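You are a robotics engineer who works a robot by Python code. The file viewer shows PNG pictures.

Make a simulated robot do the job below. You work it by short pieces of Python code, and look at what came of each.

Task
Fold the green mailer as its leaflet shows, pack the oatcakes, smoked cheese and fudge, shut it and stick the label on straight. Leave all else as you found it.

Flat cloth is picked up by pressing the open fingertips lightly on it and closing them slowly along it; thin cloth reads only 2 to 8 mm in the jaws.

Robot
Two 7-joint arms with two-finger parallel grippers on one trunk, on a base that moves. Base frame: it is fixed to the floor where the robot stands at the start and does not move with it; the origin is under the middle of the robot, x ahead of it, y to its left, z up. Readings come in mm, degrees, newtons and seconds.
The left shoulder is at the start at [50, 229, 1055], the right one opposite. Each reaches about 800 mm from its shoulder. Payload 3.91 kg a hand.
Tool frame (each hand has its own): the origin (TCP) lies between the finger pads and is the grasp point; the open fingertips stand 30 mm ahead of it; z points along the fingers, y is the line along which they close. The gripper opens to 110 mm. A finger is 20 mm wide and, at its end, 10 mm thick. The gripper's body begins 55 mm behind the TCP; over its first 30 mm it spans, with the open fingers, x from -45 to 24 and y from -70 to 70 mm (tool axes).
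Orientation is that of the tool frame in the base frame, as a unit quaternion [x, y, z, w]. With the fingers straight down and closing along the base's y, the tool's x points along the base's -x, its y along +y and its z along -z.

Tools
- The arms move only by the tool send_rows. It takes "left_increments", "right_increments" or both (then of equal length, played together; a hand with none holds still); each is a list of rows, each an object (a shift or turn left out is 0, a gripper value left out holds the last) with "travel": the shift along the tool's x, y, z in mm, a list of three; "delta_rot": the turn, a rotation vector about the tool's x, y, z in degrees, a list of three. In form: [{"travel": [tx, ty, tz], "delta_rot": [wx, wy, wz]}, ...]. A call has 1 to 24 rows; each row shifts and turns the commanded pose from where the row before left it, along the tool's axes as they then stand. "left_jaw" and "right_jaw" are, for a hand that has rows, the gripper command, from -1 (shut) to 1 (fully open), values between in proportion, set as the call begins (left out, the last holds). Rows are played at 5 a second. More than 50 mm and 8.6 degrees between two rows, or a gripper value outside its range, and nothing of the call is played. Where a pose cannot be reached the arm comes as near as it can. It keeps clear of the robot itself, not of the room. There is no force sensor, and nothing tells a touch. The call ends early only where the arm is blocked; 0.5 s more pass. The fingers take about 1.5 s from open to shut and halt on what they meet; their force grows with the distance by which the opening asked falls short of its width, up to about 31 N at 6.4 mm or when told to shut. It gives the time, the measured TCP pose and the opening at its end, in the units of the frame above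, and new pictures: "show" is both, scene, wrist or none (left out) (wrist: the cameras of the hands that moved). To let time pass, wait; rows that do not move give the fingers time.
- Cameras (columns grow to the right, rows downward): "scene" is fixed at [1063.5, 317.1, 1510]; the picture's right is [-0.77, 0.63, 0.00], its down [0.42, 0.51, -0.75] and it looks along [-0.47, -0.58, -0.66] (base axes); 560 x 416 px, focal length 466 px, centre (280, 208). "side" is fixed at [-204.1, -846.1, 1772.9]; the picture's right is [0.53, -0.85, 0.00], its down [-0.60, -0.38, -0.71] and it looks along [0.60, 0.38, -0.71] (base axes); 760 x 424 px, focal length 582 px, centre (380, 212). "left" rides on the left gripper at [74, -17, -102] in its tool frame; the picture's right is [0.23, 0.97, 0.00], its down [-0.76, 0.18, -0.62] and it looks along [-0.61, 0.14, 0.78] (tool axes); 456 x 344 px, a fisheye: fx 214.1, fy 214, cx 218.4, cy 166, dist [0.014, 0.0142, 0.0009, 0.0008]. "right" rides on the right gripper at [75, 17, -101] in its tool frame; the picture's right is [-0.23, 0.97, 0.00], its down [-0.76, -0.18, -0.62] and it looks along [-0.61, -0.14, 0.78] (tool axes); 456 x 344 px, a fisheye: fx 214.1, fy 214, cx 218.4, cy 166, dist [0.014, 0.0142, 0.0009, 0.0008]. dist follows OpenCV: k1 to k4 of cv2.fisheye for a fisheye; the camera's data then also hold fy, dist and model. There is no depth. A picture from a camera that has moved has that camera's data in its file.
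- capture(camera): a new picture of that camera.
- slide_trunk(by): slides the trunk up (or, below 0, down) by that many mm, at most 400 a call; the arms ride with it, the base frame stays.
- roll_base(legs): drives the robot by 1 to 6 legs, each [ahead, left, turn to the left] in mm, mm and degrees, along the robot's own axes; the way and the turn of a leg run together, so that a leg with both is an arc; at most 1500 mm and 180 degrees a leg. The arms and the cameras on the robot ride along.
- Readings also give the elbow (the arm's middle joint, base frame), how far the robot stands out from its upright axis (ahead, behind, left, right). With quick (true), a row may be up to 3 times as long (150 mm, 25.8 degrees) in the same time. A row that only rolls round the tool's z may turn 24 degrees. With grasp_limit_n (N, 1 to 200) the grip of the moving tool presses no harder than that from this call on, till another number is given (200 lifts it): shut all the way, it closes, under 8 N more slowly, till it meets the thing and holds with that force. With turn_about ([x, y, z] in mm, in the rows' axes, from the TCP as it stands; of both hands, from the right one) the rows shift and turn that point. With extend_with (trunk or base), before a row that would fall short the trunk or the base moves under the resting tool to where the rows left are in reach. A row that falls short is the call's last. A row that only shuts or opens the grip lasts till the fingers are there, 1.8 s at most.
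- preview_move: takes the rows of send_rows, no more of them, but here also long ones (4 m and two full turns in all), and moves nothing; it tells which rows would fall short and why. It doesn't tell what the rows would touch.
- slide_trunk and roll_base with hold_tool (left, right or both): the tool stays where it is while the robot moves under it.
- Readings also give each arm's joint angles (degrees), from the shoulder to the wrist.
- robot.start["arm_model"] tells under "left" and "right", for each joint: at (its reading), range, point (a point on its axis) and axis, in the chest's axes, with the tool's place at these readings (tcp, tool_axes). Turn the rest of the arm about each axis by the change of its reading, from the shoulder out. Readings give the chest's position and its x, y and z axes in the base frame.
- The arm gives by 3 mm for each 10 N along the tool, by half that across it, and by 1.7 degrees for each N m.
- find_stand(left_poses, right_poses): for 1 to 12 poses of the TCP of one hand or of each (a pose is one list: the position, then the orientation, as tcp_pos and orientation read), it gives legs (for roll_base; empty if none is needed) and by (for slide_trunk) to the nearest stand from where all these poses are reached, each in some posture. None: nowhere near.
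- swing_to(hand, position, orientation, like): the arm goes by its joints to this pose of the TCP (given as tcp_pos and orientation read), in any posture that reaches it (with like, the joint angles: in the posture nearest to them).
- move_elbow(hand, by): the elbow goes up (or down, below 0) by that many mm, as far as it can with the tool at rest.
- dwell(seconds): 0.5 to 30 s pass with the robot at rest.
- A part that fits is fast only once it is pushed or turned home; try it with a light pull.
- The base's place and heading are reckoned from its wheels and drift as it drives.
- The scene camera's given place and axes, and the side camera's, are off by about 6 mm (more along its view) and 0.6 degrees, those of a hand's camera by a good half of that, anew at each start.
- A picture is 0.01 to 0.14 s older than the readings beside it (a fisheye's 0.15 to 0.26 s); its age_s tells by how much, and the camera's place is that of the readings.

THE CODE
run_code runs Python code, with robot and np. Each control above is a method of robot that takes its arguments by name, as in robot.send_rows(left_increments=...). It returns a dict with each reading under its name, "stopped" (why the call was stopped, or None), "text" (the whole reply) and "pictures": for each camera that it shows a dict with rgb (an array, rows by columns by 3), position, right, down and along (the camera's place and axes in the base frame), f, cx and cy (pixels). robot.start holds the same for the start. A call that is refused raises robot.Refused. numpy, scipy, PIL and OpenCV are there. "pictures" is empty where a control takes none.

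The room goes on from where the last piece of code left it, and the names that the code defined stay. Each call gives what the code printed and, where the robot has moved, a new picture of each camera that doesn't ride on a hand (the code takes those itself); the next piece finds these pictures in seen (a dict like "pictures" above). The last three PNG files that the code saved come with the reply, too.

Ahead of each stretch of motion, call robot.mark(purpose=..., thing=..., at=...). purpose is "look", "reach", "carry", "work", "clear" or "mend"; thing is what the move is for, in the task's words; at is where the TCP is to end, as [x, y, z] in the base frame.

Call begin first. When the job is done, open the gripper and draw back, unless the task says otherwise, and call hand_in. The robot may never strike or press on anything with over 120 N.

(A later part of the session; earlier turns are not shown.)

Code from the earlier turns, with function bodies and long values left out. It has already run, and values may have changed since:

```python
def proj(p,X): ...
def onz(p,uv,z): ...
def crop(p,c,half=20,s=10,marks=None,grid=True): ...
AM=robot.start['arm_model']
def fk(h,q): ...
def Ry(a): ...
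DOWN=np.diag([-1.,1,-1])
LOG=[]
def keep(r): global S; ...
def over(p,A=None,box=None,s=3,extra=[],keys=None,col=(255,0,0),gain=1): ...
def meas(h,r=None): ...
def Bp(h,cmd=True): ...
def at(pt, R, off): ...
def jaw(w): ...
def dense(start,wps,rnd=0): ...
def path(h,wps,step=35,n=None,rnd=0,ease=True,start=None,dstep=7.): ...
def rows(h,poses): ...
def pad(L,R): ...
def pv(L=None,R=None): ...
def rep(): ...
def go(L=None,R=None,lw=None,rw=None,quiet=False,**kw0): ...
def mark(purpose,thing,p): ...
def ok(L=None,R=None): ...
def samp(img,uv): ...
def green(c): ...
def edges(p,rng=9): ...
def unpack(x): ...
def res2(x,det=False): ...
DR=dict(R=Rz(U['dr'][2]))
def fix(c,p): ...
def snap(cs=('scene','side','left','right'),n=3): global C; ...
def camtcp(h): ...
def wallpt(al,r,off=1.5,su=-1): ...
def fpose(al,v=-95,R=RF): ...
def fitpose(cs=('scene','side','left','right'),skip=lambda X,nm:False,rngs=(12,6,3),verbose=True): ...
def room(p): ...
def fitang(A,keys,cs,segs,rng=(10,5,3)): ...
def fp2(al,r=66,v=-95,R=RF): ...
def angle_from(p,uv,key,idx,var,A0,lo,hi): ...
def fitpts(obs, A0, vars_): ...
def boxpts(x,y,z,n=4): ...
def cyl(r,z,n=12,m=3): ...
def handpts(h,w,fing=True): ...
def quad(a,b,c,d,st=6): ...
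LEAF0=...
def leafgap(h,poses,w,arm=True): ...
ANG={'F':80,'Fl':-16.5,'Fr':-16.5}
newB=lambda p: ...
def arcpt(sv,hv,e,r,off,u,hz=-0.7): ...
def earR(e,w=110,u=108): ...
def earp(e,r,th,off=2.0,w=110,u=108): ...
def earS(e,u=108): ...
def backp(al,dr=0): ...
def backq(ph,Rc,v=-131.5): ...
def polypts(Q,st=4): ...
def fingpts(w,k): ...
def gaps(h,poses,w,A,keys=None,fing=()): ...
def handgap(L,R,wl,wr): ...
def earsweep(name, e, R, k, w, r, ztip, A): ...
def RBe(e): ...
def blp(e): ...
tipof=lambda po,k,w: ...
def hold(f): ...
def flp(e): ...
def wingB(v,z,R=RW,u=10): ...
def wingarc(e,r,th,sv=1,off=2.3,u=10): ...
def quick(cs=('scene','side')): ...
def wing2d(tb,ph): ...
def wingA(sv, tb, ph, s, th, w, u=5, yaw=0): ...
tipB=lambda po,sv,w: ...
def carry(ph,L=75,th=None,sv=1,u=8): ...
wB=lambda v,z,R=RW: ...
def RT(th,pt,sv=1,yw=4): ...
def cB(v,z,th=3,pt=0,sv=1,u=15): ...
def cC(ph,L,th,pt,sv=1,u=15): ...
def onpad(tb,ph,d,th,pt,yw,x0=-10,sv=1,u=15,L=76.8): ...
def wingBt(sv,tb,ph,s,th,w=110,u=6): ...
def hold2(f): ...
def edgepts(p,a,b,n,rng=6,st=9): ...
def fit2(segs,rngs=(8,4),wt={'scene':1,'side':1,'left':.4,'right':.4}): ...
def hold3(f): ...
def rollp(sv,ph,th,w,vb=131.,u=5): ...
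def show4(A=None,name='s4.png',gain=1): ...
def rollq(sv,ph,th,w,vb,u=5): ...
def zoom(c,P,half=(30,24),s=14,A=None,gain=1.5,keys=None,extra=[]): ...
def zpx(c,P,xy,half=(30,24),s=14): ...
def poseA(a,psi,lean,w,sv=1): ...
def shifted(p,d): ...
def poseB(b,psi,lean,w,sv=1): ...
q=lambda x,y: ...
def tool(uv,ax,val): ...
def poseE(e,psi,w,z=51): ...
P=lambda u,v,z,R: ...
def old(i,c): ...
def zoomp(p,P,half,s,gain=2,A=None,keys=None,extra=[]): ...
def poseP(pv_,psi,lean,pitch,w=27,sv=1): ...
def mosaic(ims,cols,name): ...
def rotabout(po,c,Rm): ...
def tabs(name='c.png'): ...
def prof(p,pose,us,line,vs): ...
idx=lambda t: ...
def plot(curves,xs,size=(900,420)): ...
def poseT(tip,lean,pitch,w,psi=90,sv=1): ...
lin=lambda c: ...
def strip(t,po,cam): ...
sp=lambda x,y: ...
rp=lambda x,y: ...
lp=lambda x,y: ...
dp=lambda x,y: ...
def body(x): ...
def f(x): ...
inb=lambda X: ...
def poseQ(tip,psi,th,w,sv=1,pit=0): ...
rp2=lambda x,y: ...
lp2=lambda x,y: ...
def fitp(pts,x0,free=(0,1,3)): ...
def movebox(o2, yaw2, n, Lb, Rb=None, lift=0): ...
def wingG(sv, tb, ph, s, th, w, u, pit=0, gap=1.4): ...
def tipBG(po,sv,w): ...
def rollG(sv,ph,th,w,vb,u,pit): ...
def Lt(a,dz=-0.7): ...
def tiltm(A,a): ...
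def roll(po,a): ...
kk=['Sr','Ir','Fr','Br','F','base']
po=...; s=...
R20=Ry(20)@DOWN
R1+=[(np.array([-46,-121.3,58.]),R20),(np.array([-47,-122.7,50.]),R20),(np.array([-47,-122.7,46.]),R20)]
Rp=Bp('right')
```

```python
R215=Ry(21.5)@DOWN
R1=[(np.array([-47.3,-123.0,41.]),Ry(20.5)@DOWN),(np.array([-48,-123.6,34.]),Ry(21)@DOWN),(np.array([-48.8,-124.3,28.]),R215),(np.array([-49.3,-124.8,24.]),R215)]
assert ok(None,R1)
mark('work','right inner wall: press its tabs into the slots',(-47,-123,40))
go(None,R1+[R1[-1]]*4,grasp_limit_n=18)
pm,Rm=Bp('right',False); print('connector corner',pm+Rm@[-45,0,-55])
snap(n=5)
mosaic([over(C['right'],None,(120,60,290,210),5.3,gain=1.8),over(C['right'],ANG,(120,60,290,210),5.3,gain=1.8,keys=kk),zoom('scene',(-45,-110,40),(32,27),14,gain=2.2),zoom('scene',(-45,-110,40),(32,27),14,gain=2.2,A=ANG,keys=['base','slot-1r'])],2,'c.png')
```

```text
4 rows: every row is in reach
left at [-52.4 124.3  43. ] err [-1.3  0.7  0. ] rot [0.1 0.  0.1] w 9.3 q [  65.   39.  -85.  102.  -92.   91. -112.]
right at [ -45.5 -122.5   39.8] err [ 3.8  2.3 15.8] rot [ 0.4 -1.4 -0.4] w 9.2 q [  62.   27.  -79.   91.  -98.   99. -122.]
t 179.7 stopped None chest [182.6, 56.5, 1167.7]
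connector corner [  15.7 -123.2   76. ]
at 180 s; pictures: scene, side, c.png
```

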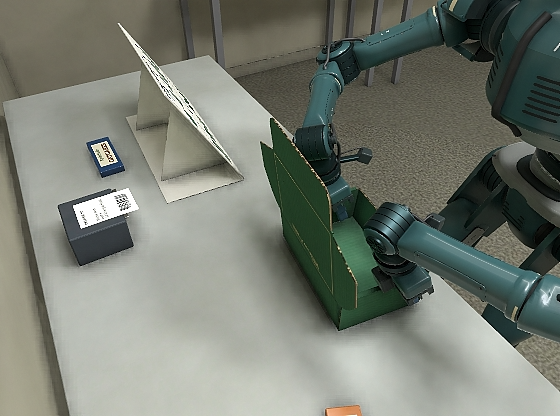

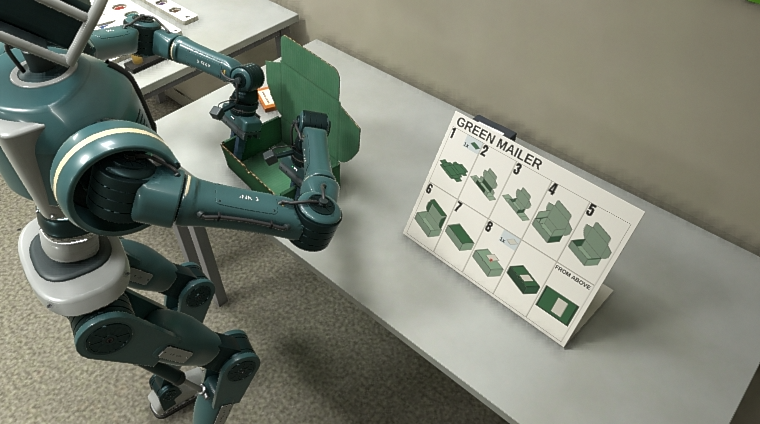

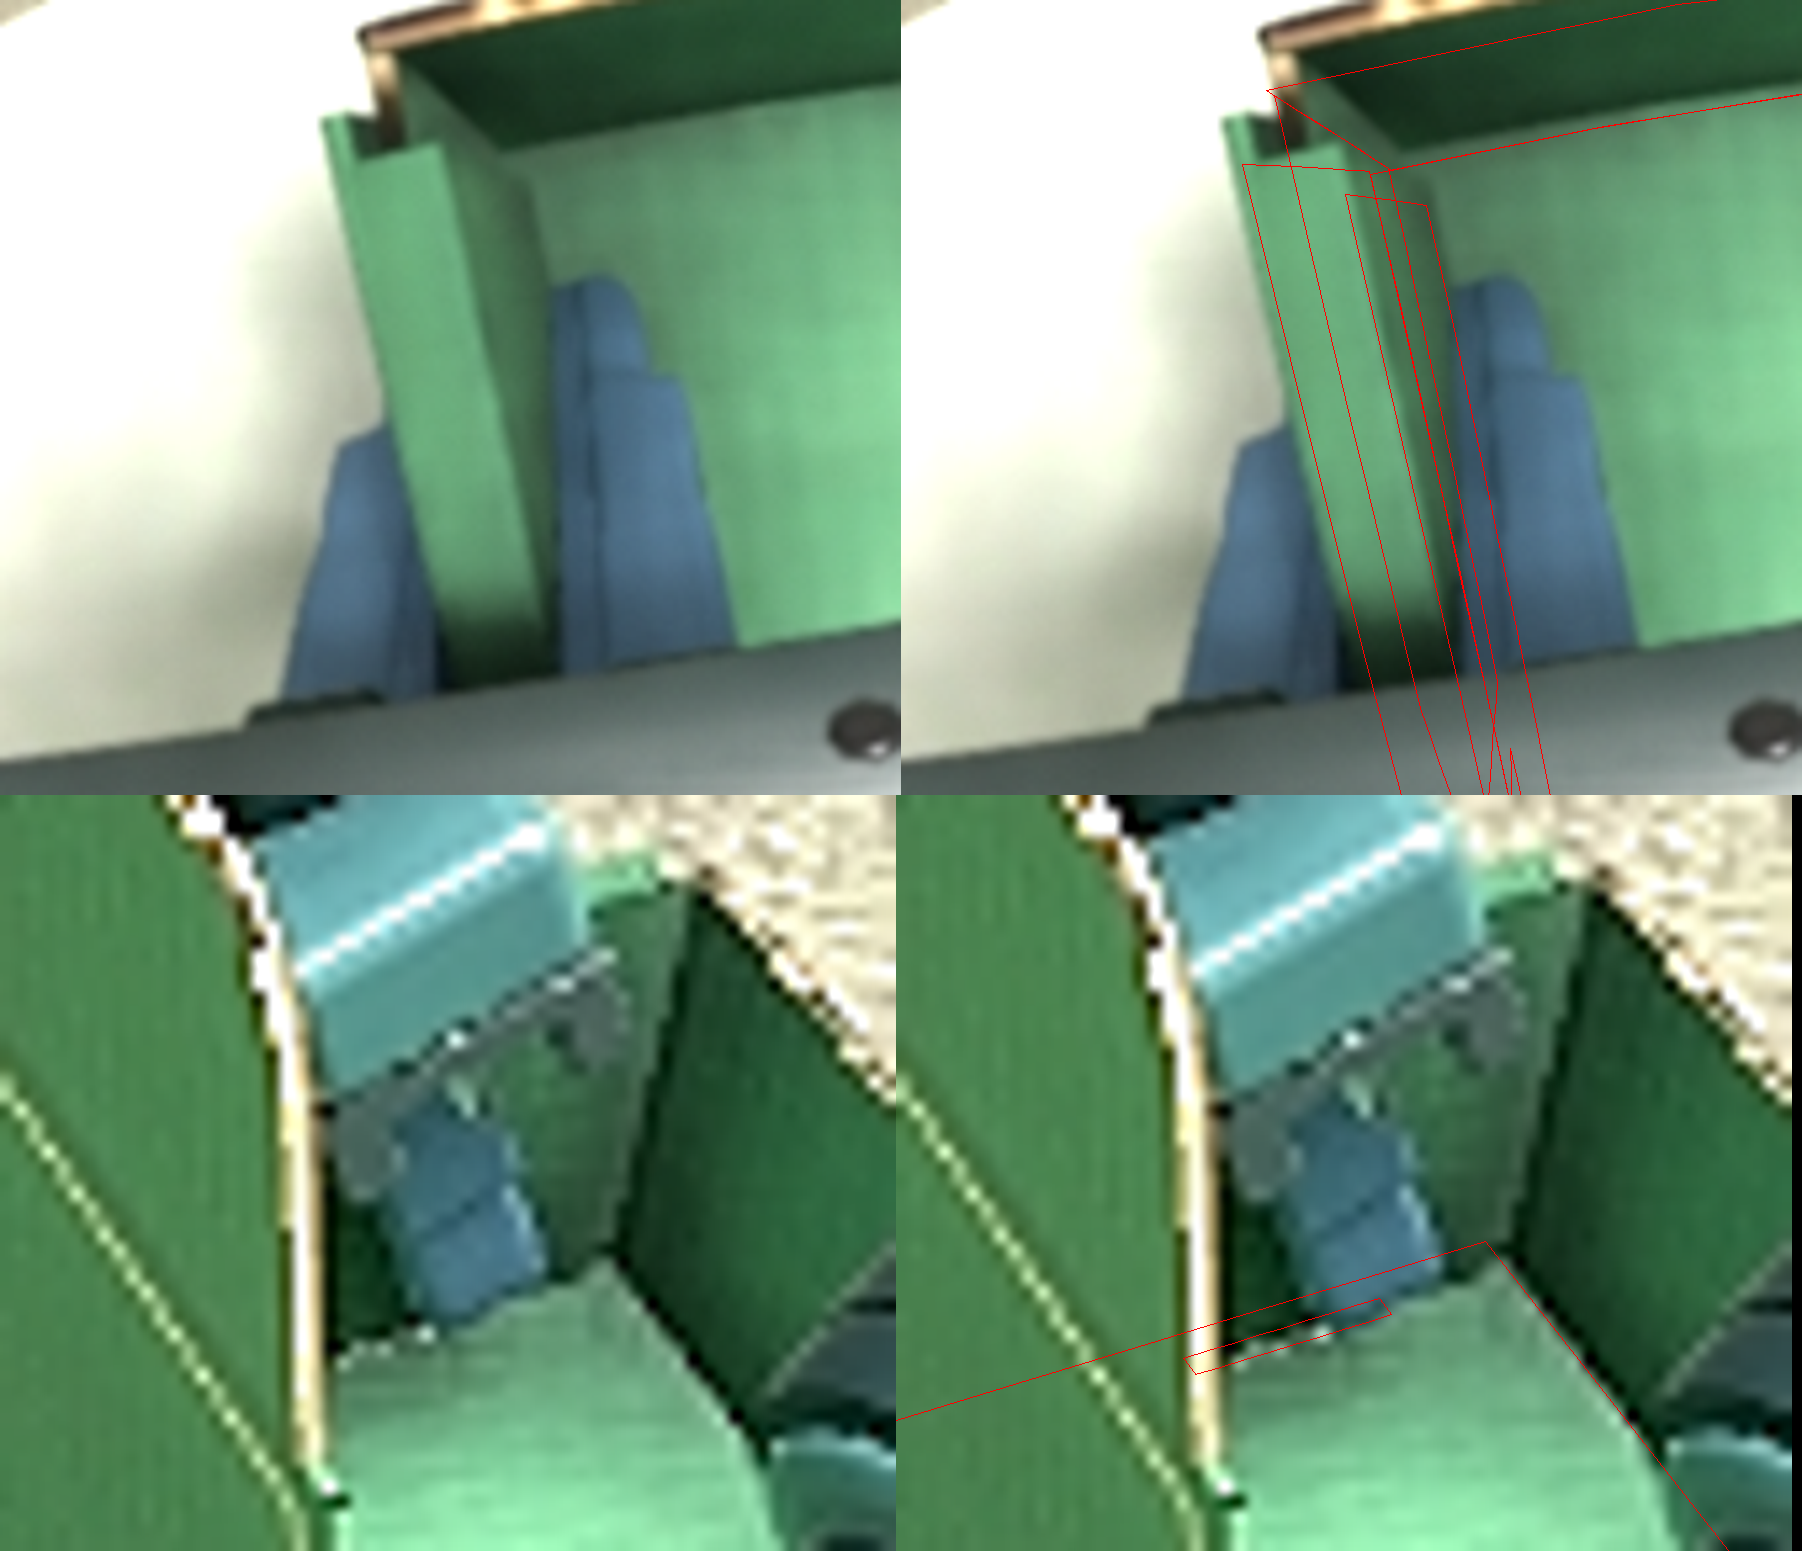

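```python
pm,Rm=Bp('right',False); pc,Rc=Bp('right'); Rpress=(pc.copy(),Rc.copy())
tgt=(np.array([pm[0],-123.0,pm[2]+4]),Rm)
R1=[(pc,Rc),(pc,Rc)]+path('right',[tgt],n=3)+[tgt]
mark('work','right inner wall: check that its tabs hold',tgt[0])
go(None,R1,rw=25)
snap(n=5)
mosaic([over(C['right'],None,(120,60,290,210),5.3,gain=1.8),over(C['right'],ANG,(120,60,290,210),5.3,gain=1.8,keys=kk),zoom('scene',(-45,-110,40),(32,27),14,gain=2.2),zoom('scene',(-45,-110,40),(32,27),14,gain=2.2,A=ANG,keys=['base','slot-1r'])],2,'c.png')
```

```text
left at [-51.  123.5  43.6] err [ 0.  -0.1  0.6] rot [0.1 0.1 0.1] w 9.3 q [  65.   40.  -85.  102.  -92.   91. -113.]
right at [ -46.7 -122.5   46.2] err [-1.3  0.5  2.4] rot [ 0.1 -0.2  0.1] w 25.5 q [  62.   27.  -79.   92.  -97.   99. -121.]
t 181.4 stopped None chest [183.3, 55.5, 1167.1]
at 181 s; pictures: scene, side, c.png
```

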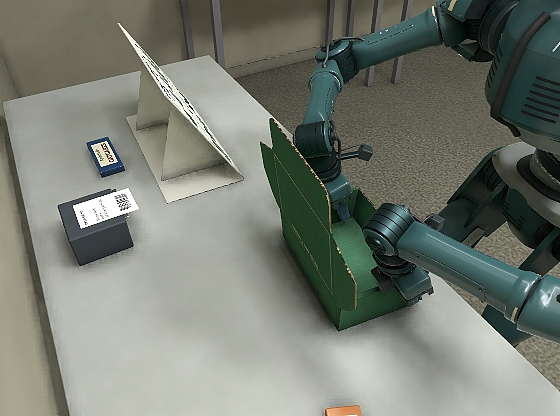

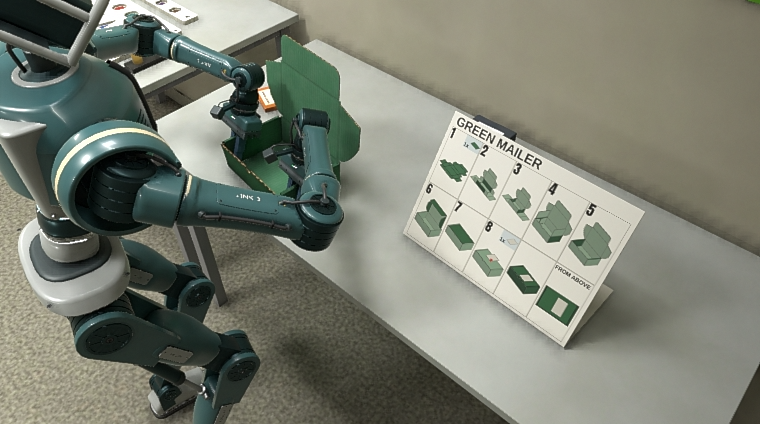

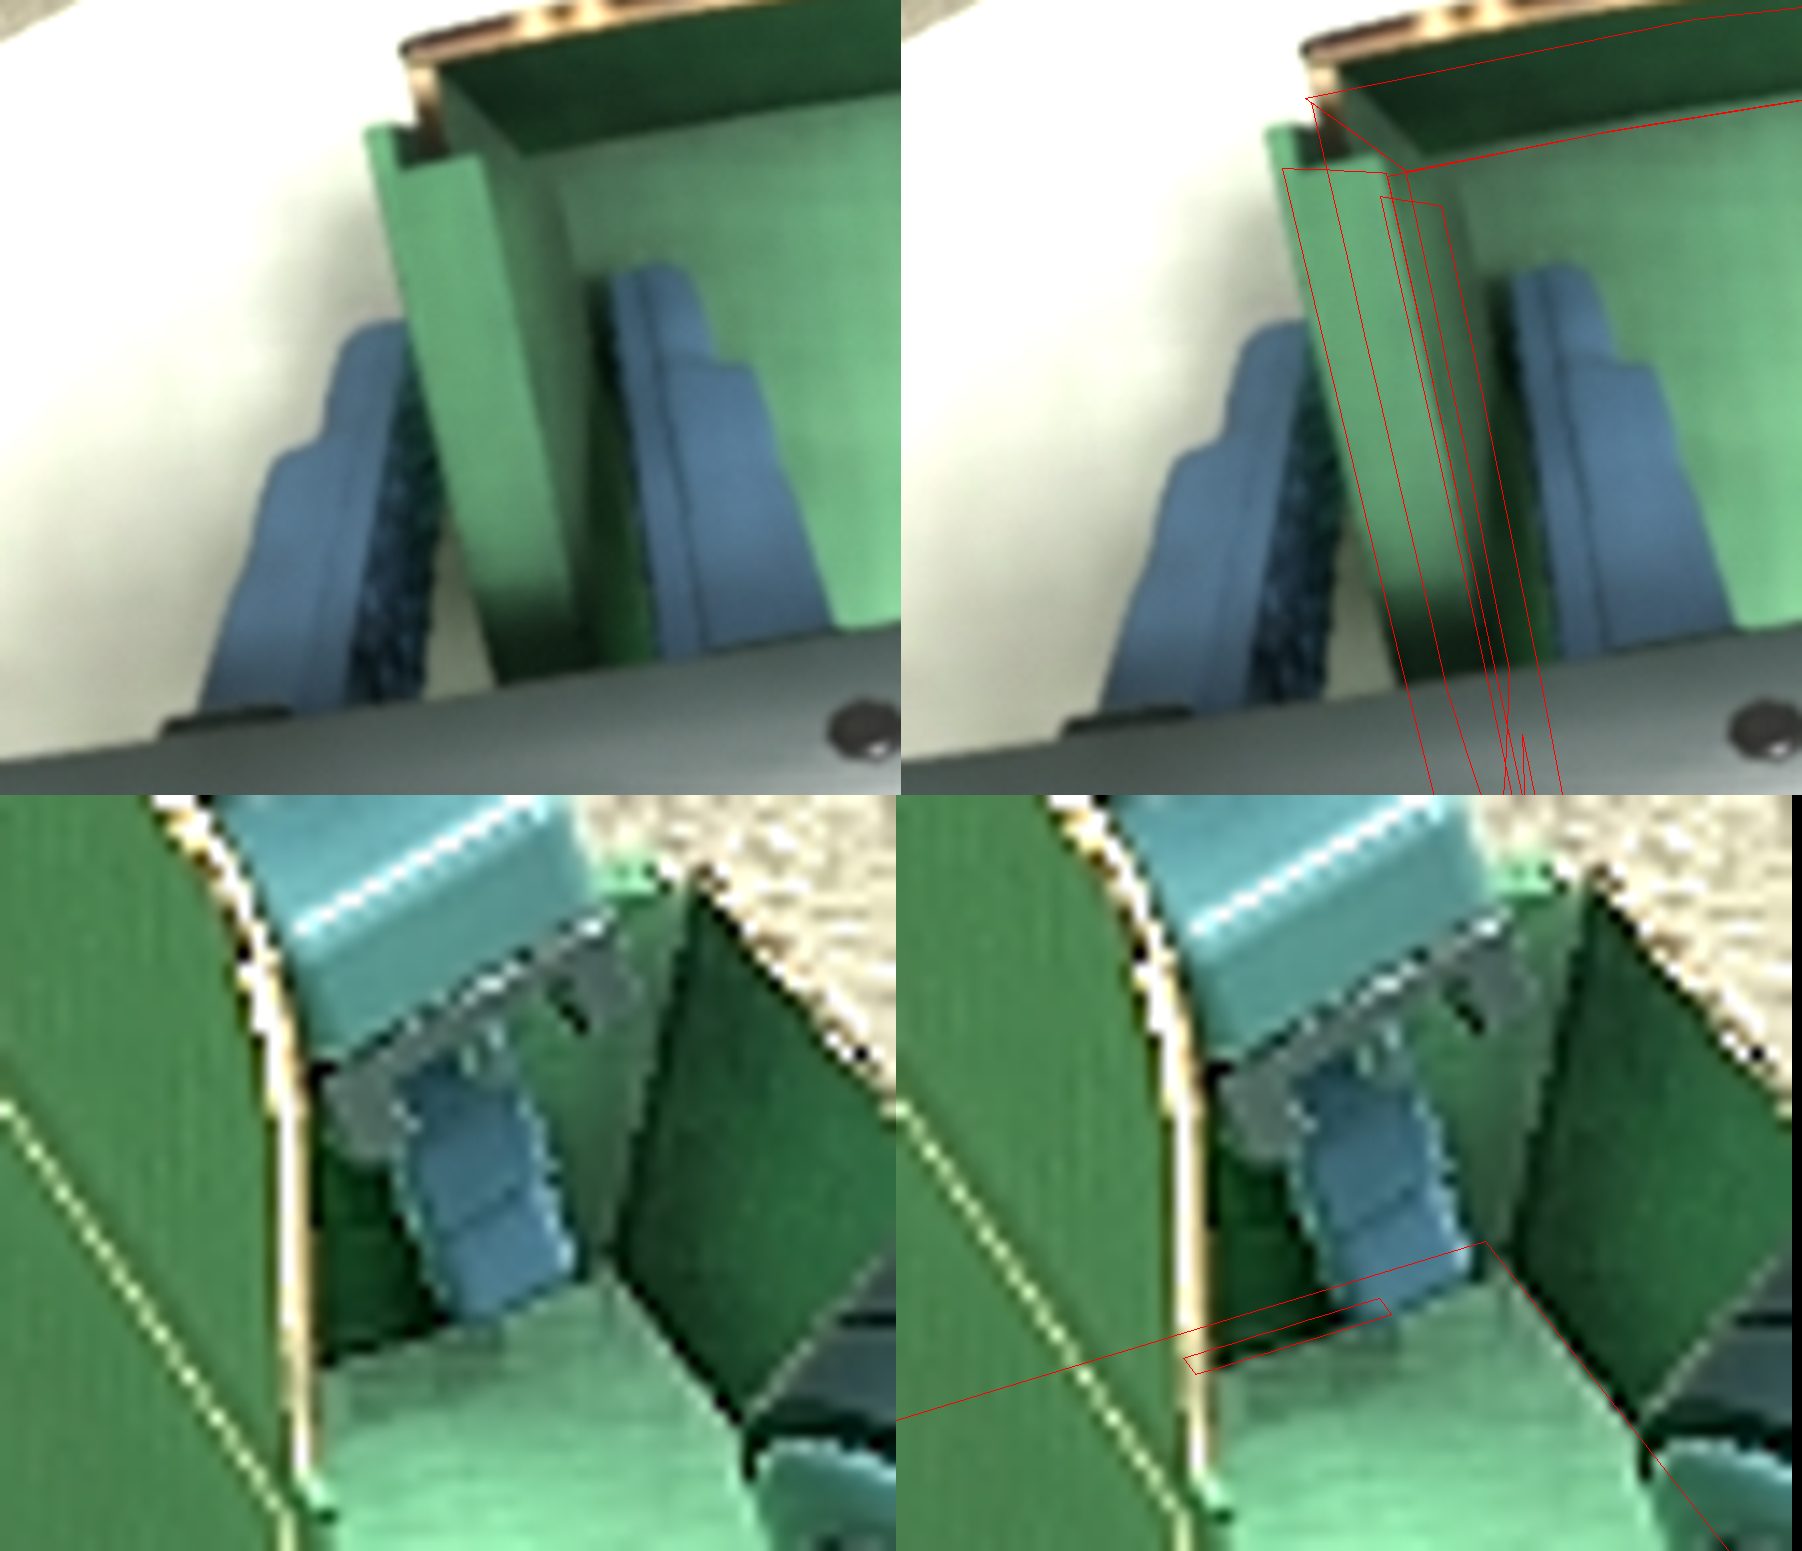

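```python
snap(n=8)
print(DR, {k:(v.keys() if hasattr(v,'keys') else v) for k,v in AM.items()})
q=np.array(S['right_joint angles']); pp,RR,pts,axs=fk('right',q); Ac=np.array(S['chest axes']).T; pc=np.array(S['chest position']); print(pts@Ac.T+pc, Ac@pp+pc, meas('right')[0]); print(AM['right']['rg'],AM['left']['rg'])
over(C['scene'],None,(0,0,280,280),6.5).save('c.png'); over(C['side'],None,None,2.4).save('d.png')
```

```text
{'R': array([[ 1., -0.,  0.],
       [ 0.,  1.,  0.],
       [ 0.,  0.,  1.]]), 't': array([ 1.6, -4.1,  0. ])} {'left': dict_keys(['at', 'range', 'point', 'axis', 'slides', 'tcp', 'tool_axes', 'ax', 'pt', 'rg', 'R0']), 'right': dict_keys(['at', 'range', 'point', 'axis', 'slides', 'tcp', 'tool_axes', 'ax', 'pt', 'rg', 'R0'])}
[[ 170.1 -116.  1167.1]
 [ 146.8 -176.  1167.1]
 [ 199.7 -242.1 1128.7]
 [ 338.8 -383.7 1038.6]
 [ 422.4 -333.3 1029. ]
 [ 574.5 -197.3 1026.2]
 [ 556.6 -191.8  974.5]] [ 512.5 -178.3  847.6] [ 512.2 -177.4  848.5]
[[ -66.  170.]
 [ -23.  147.]
 [-147.  147.]
 [   2.  144.]
 [-164.  164.]
 [-115.  115.]
 [-172.  172.]] [[ -66.  170.]
 [ -23.  147.]
 [-147.  147.]
 [   2.  144.]
 [-164.  164.]
 [-115.  115.]
 [-172.  172.]]
at 181 s; pictures: c.png, d.png
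```

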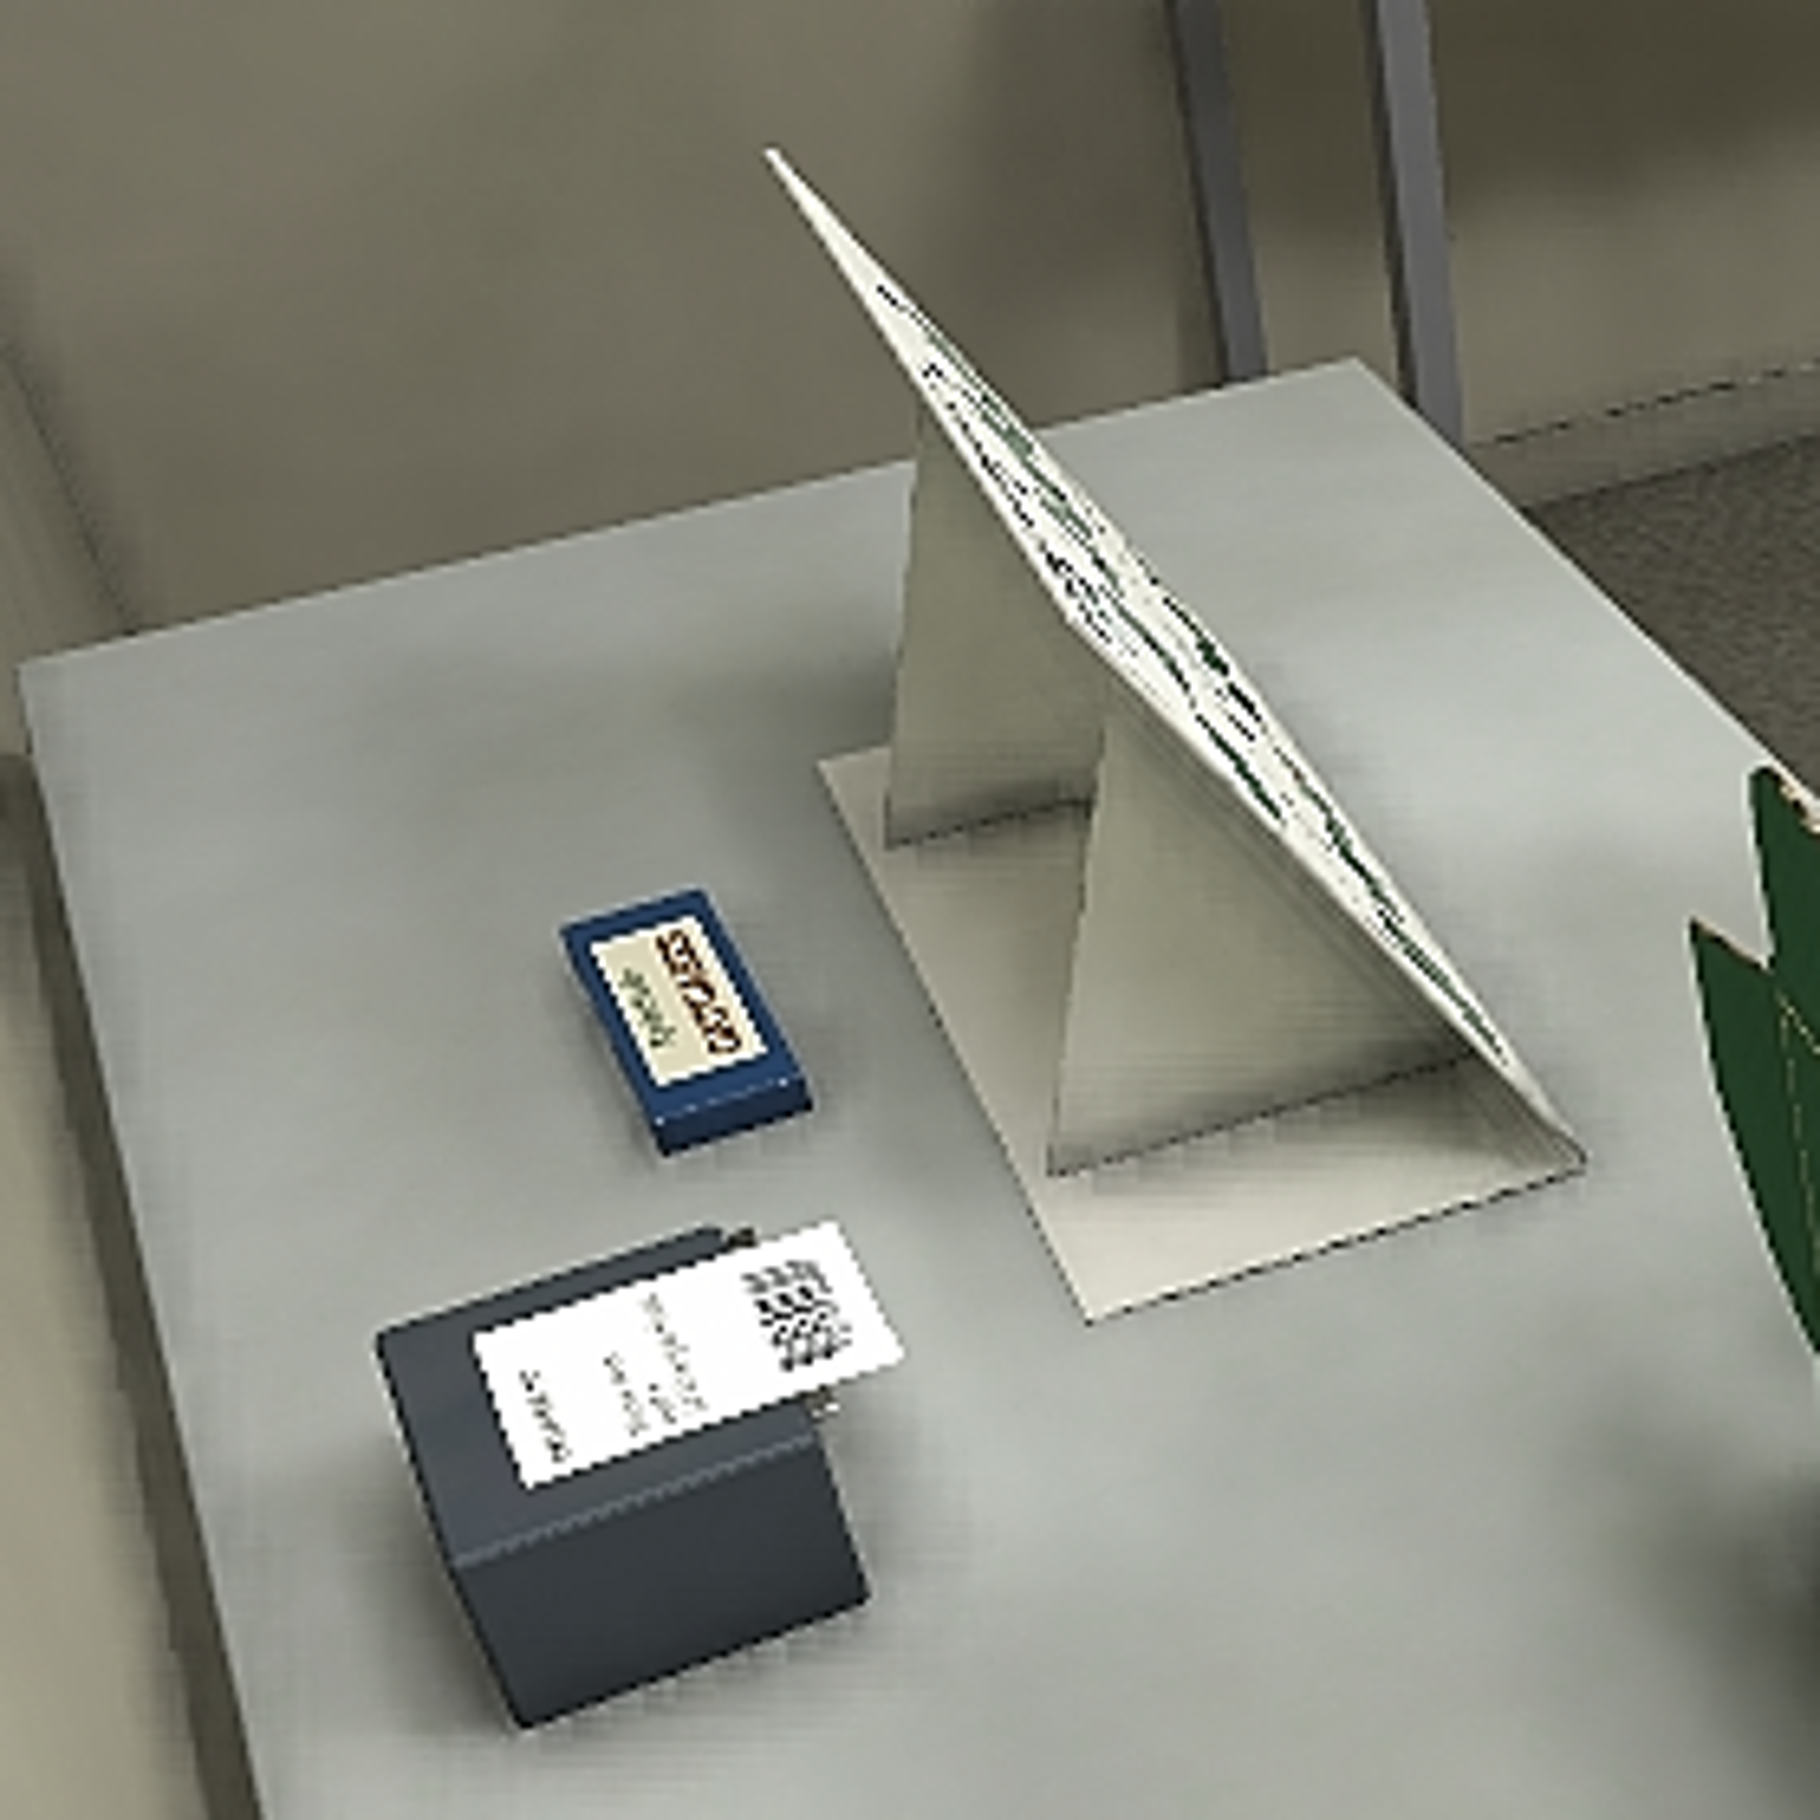

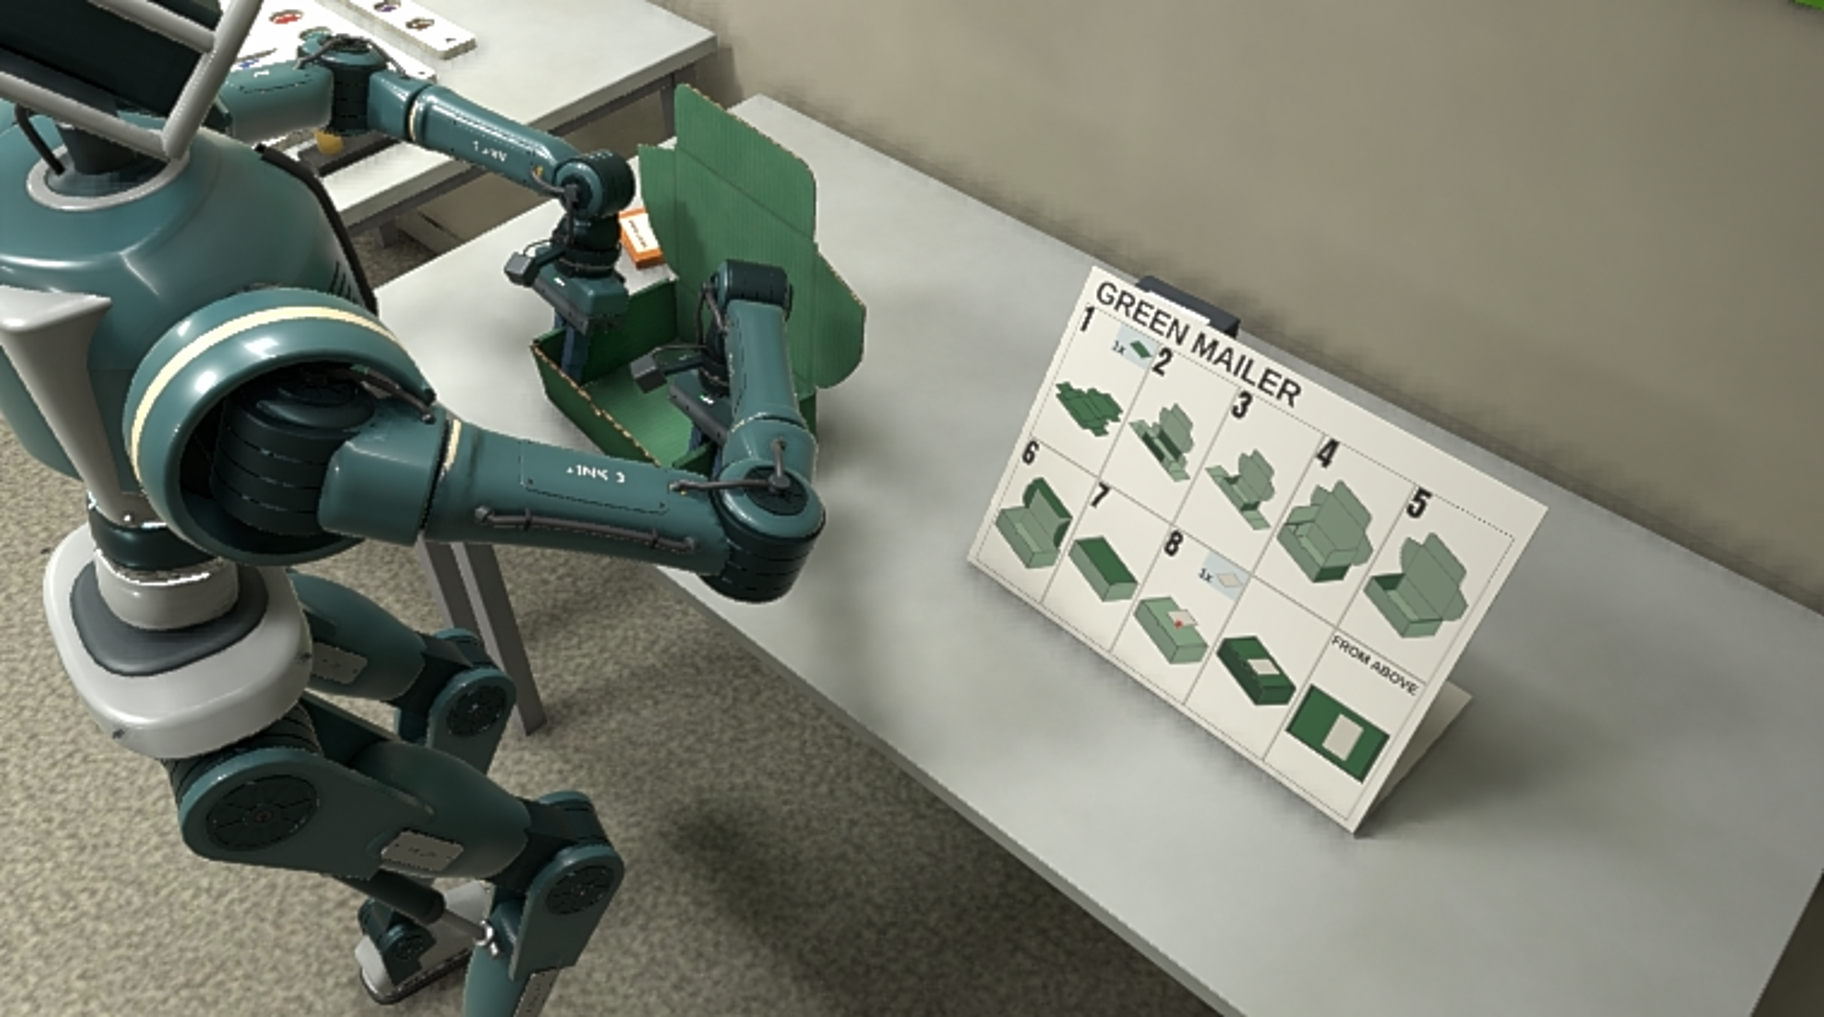

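```python
sc=C['scene']; TZ=799.5
px=lambda a,b:(a/6.5,b/6.5)
def hgt(cam,top,bot,z0=TZ):
    B_=onz(cam,bot,z0); f=lambda z:np.linalg.norm(proj(cam,[B_[0],B_[1],z])-top)
    zs=np.arange(z0,z0+300,0.25); z=zs[np.argmin([f(z) for z in zs])]; return B_,z,f(z)
print(hgt(sc,px(654,1122),px(665,1158)),hgt(sc,px(803,1076),px(812,1106)))
for z in(822,):
    O=np.array([onz(sc,px(*a),z) for a in[(557,927),(702,888),(803,1076),(654,1122)]]); print(O,O.mean(0),[np.linalg.norm(O[i]-O[i-1]) for i in range(4)],np.degrees(np.arctan2(*(O[3]-O[0])[1::-1])),np.degrees(np.arctan2(*(O[2]-O[1])[1::-1])))
print('leaflet base',[onz(sc,px(*a),TZ+1) for a in[(818,765),(1090,1323),(1586,1160)]])
print('ribs',hgt(sc,px(1107,690),px(1048,1173),TZ+2),hgt(sc,px(922,395),px(885,848),TZ+2))
print('printer',hgt(sc,px(455,1567),px(522,1730)),hgt(sc,px(815,1440),px(870,1600)))
print('table',[onz(sc,px(*a),TZ) for a in[(20,665),(1355,358),(260,1815)]])
print(LEAF0.min(0),LEAF0.max(0),len(LEAF0))
mosaic([crop(sc,(105,158),(30,26),15),crop(sc,(100,220),(50,50),9)],2,'c.png')
```

```text
(array([ 852.4, -646. ,  799.5]), np.float64(816.25), np.float64(0.16353296331233652)) (array([ 795.8, -641.4,  799.5]), np.float64(813.75), np.float64(0.03922496564417775))
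[[ 833.8 -785.2  822. ]
 [ 777.3 -775.4  822. ]
 [ 799.1 -629.7  822. ]
 [ 853.8 -637.8  822. ]] [ 816.  -707.1  822. ] [np.float64(148.74644011684651), np.float64(57.37315951182556), np.float64(147.31668828044386), np.float64(55.27876247165402)] 82.29295880822268 81.49217675688647
leaflet base [array([ 688.6, -872. ,  800.5]), array([ 773.4, -460.9,  800.5]), array([ 585.6, -427. ,  800.5])]
ribs (array([ 745.7, -544.9,  801.5]), np.float64(988.5), np.float64(25.516189384473122)) (array([ 695.6, -788.8,  801.5]), np.float64(988.5), np.float64(22.60950519322747))
printer (array([ 998.1, -402.5,  799.5]), np.float64(870.0), np.float64(0.8621771823568765)) (array([ 891.3, -386.5,  799.5]), np.float64(870.25), np.float64(0.5903094320871238))
table [array([  940.8, -1195. ,   799.5]), array([  278.4, -1086.5,   799.5]), array([1071.3, -418.8,  799.5])]
[ 490. -872.  801.] [ 767.  -426.7 1062. ] 8343
at 181 s; pictures: c.png
```

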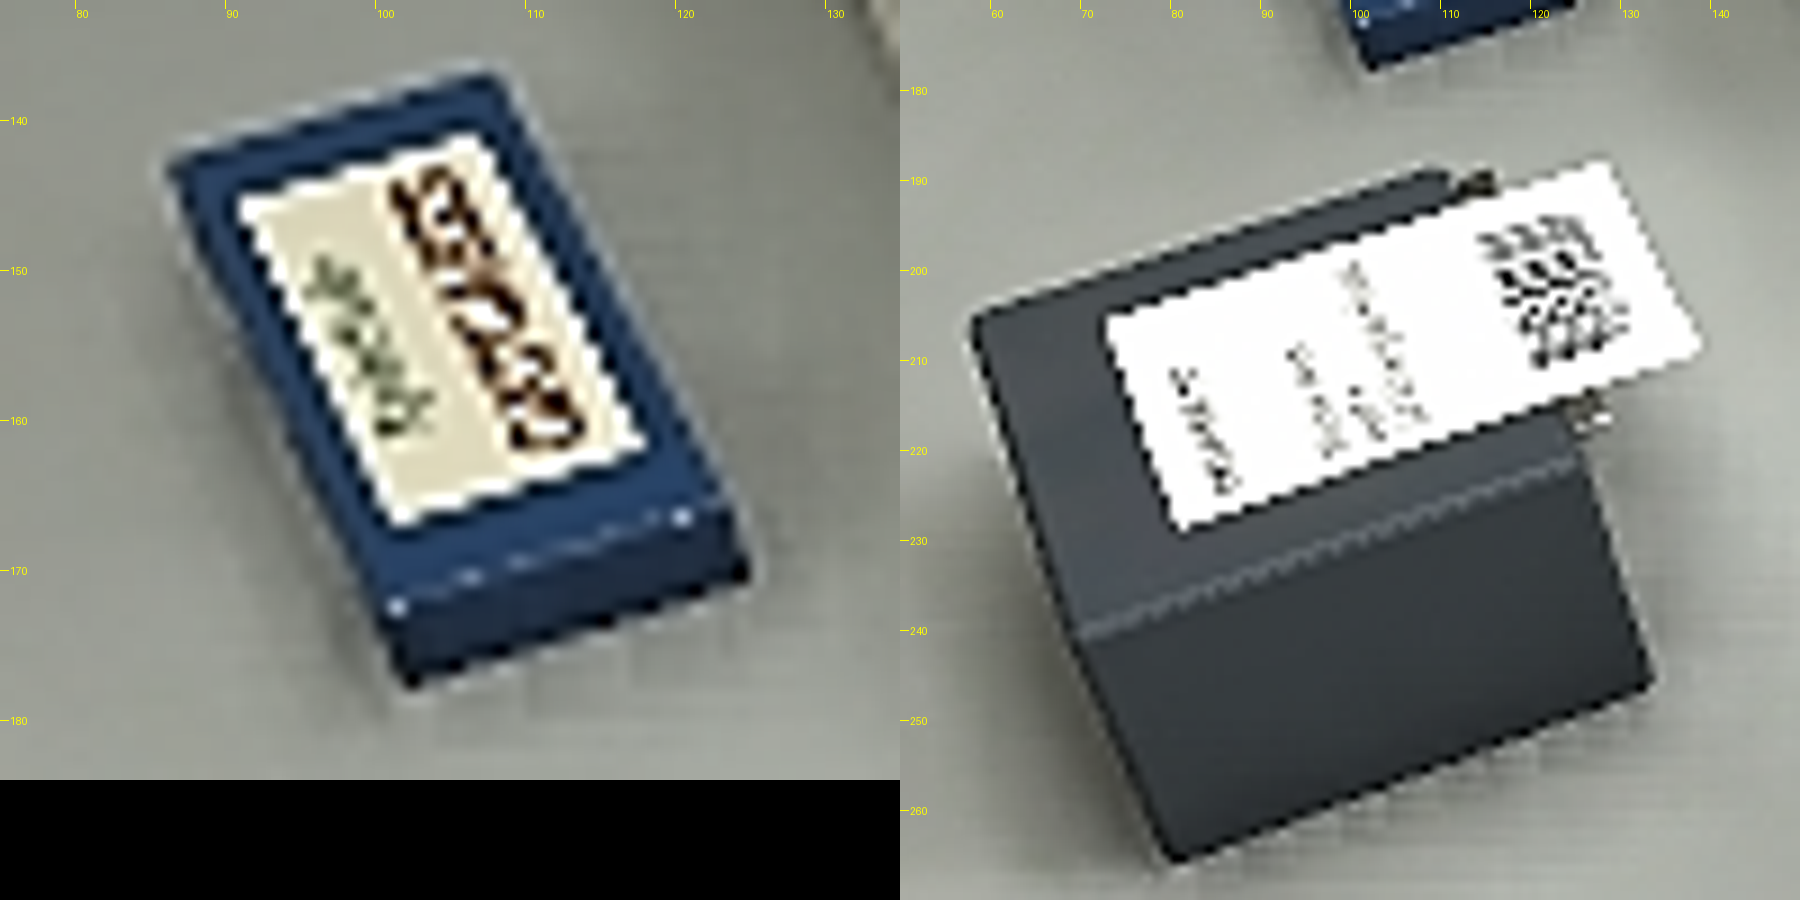

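```python
mosaic([over(C['scene'],None,(400,100,560,400),5.6,gain=1.3),over(C['side'],None,(0,190,280,424),3.3,gain=1.3)],2,'c.png')
print(robot.start['text'][:1500])
for r in LOG:
    k=tuple(np.round(r['robot x, y, heading'],0)) if 'robot x, y, heading' in r else None
print(LOG[0].keys())
prev=None
for i,r in enumerate(LOG):
    k=np.array(r['robot x, y, heading'])
    if prev is None or np.abs(k-prev).max()>8: print(i,r['time'],k,r['stands out'],r['chest position'])
    prev=k
```

```text
time: 0.0
left_tcp_pos: [476.0, 69.3, 970.1]
left_orientation: [0.0, 1.0, -0.001, 0.0]
left_gripper_width: 110.0
left_joint angles: [100.5, 23.0, -85.4, 88.0, -80.5, 99.0, -113.8]
left_elbow: [337.1, 329.9, 1110.1]
right_tcp_pos: [363.3, -204.9, 968.3]
right_orientation: [0.0, 1.0, 0.0, 0.0]
right_gripper_width: 110.0
right_joint angles: [79.9, 50.1, -56.5, 122.1, -81.5, 115.2, -108.0]
right_elbow: [260.3, -456.6, 1029.4]
trunk travel left (down, up): [-275.0, 228.0]
robot x, y, heading: [-3.3, -0.2, -0.2]
stands out: [521.0, 295.0, 393.0, 525.0]
chest position: [0.3, 0.1, 1054.2]
chest axes: [[1.0, 0.0, 0.0], [0.0, 1.0, 0.0], [0.0, 0.0, 1.0]]
dict_keys(['stopped', 'time', 'left_tcp_pos', 'left_orientation', 'left_gripper_width', 'left_joint angles', 'left_elbow', 'right_tcp_pos', 'right_orientation', 'right_gripper_width', 'right_joint angles', 'right_elbow', 'trunk travel left (down, up)', 'robot x, y, heading', 'stands out', 'chest position', 'chest axes'])
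0 2.1 [-3.3 -0.2 -0.2] [521.0, 295.0, 393.0, 526.0] [-0.6, -0.4, 1168.9]
1 4.0 [181.4  55.6 -21.5] [521.0, 295.0, 393.0, 526.0] [183.1, 54.3, 1169.0]
at 181 s; pictures: c.png
```

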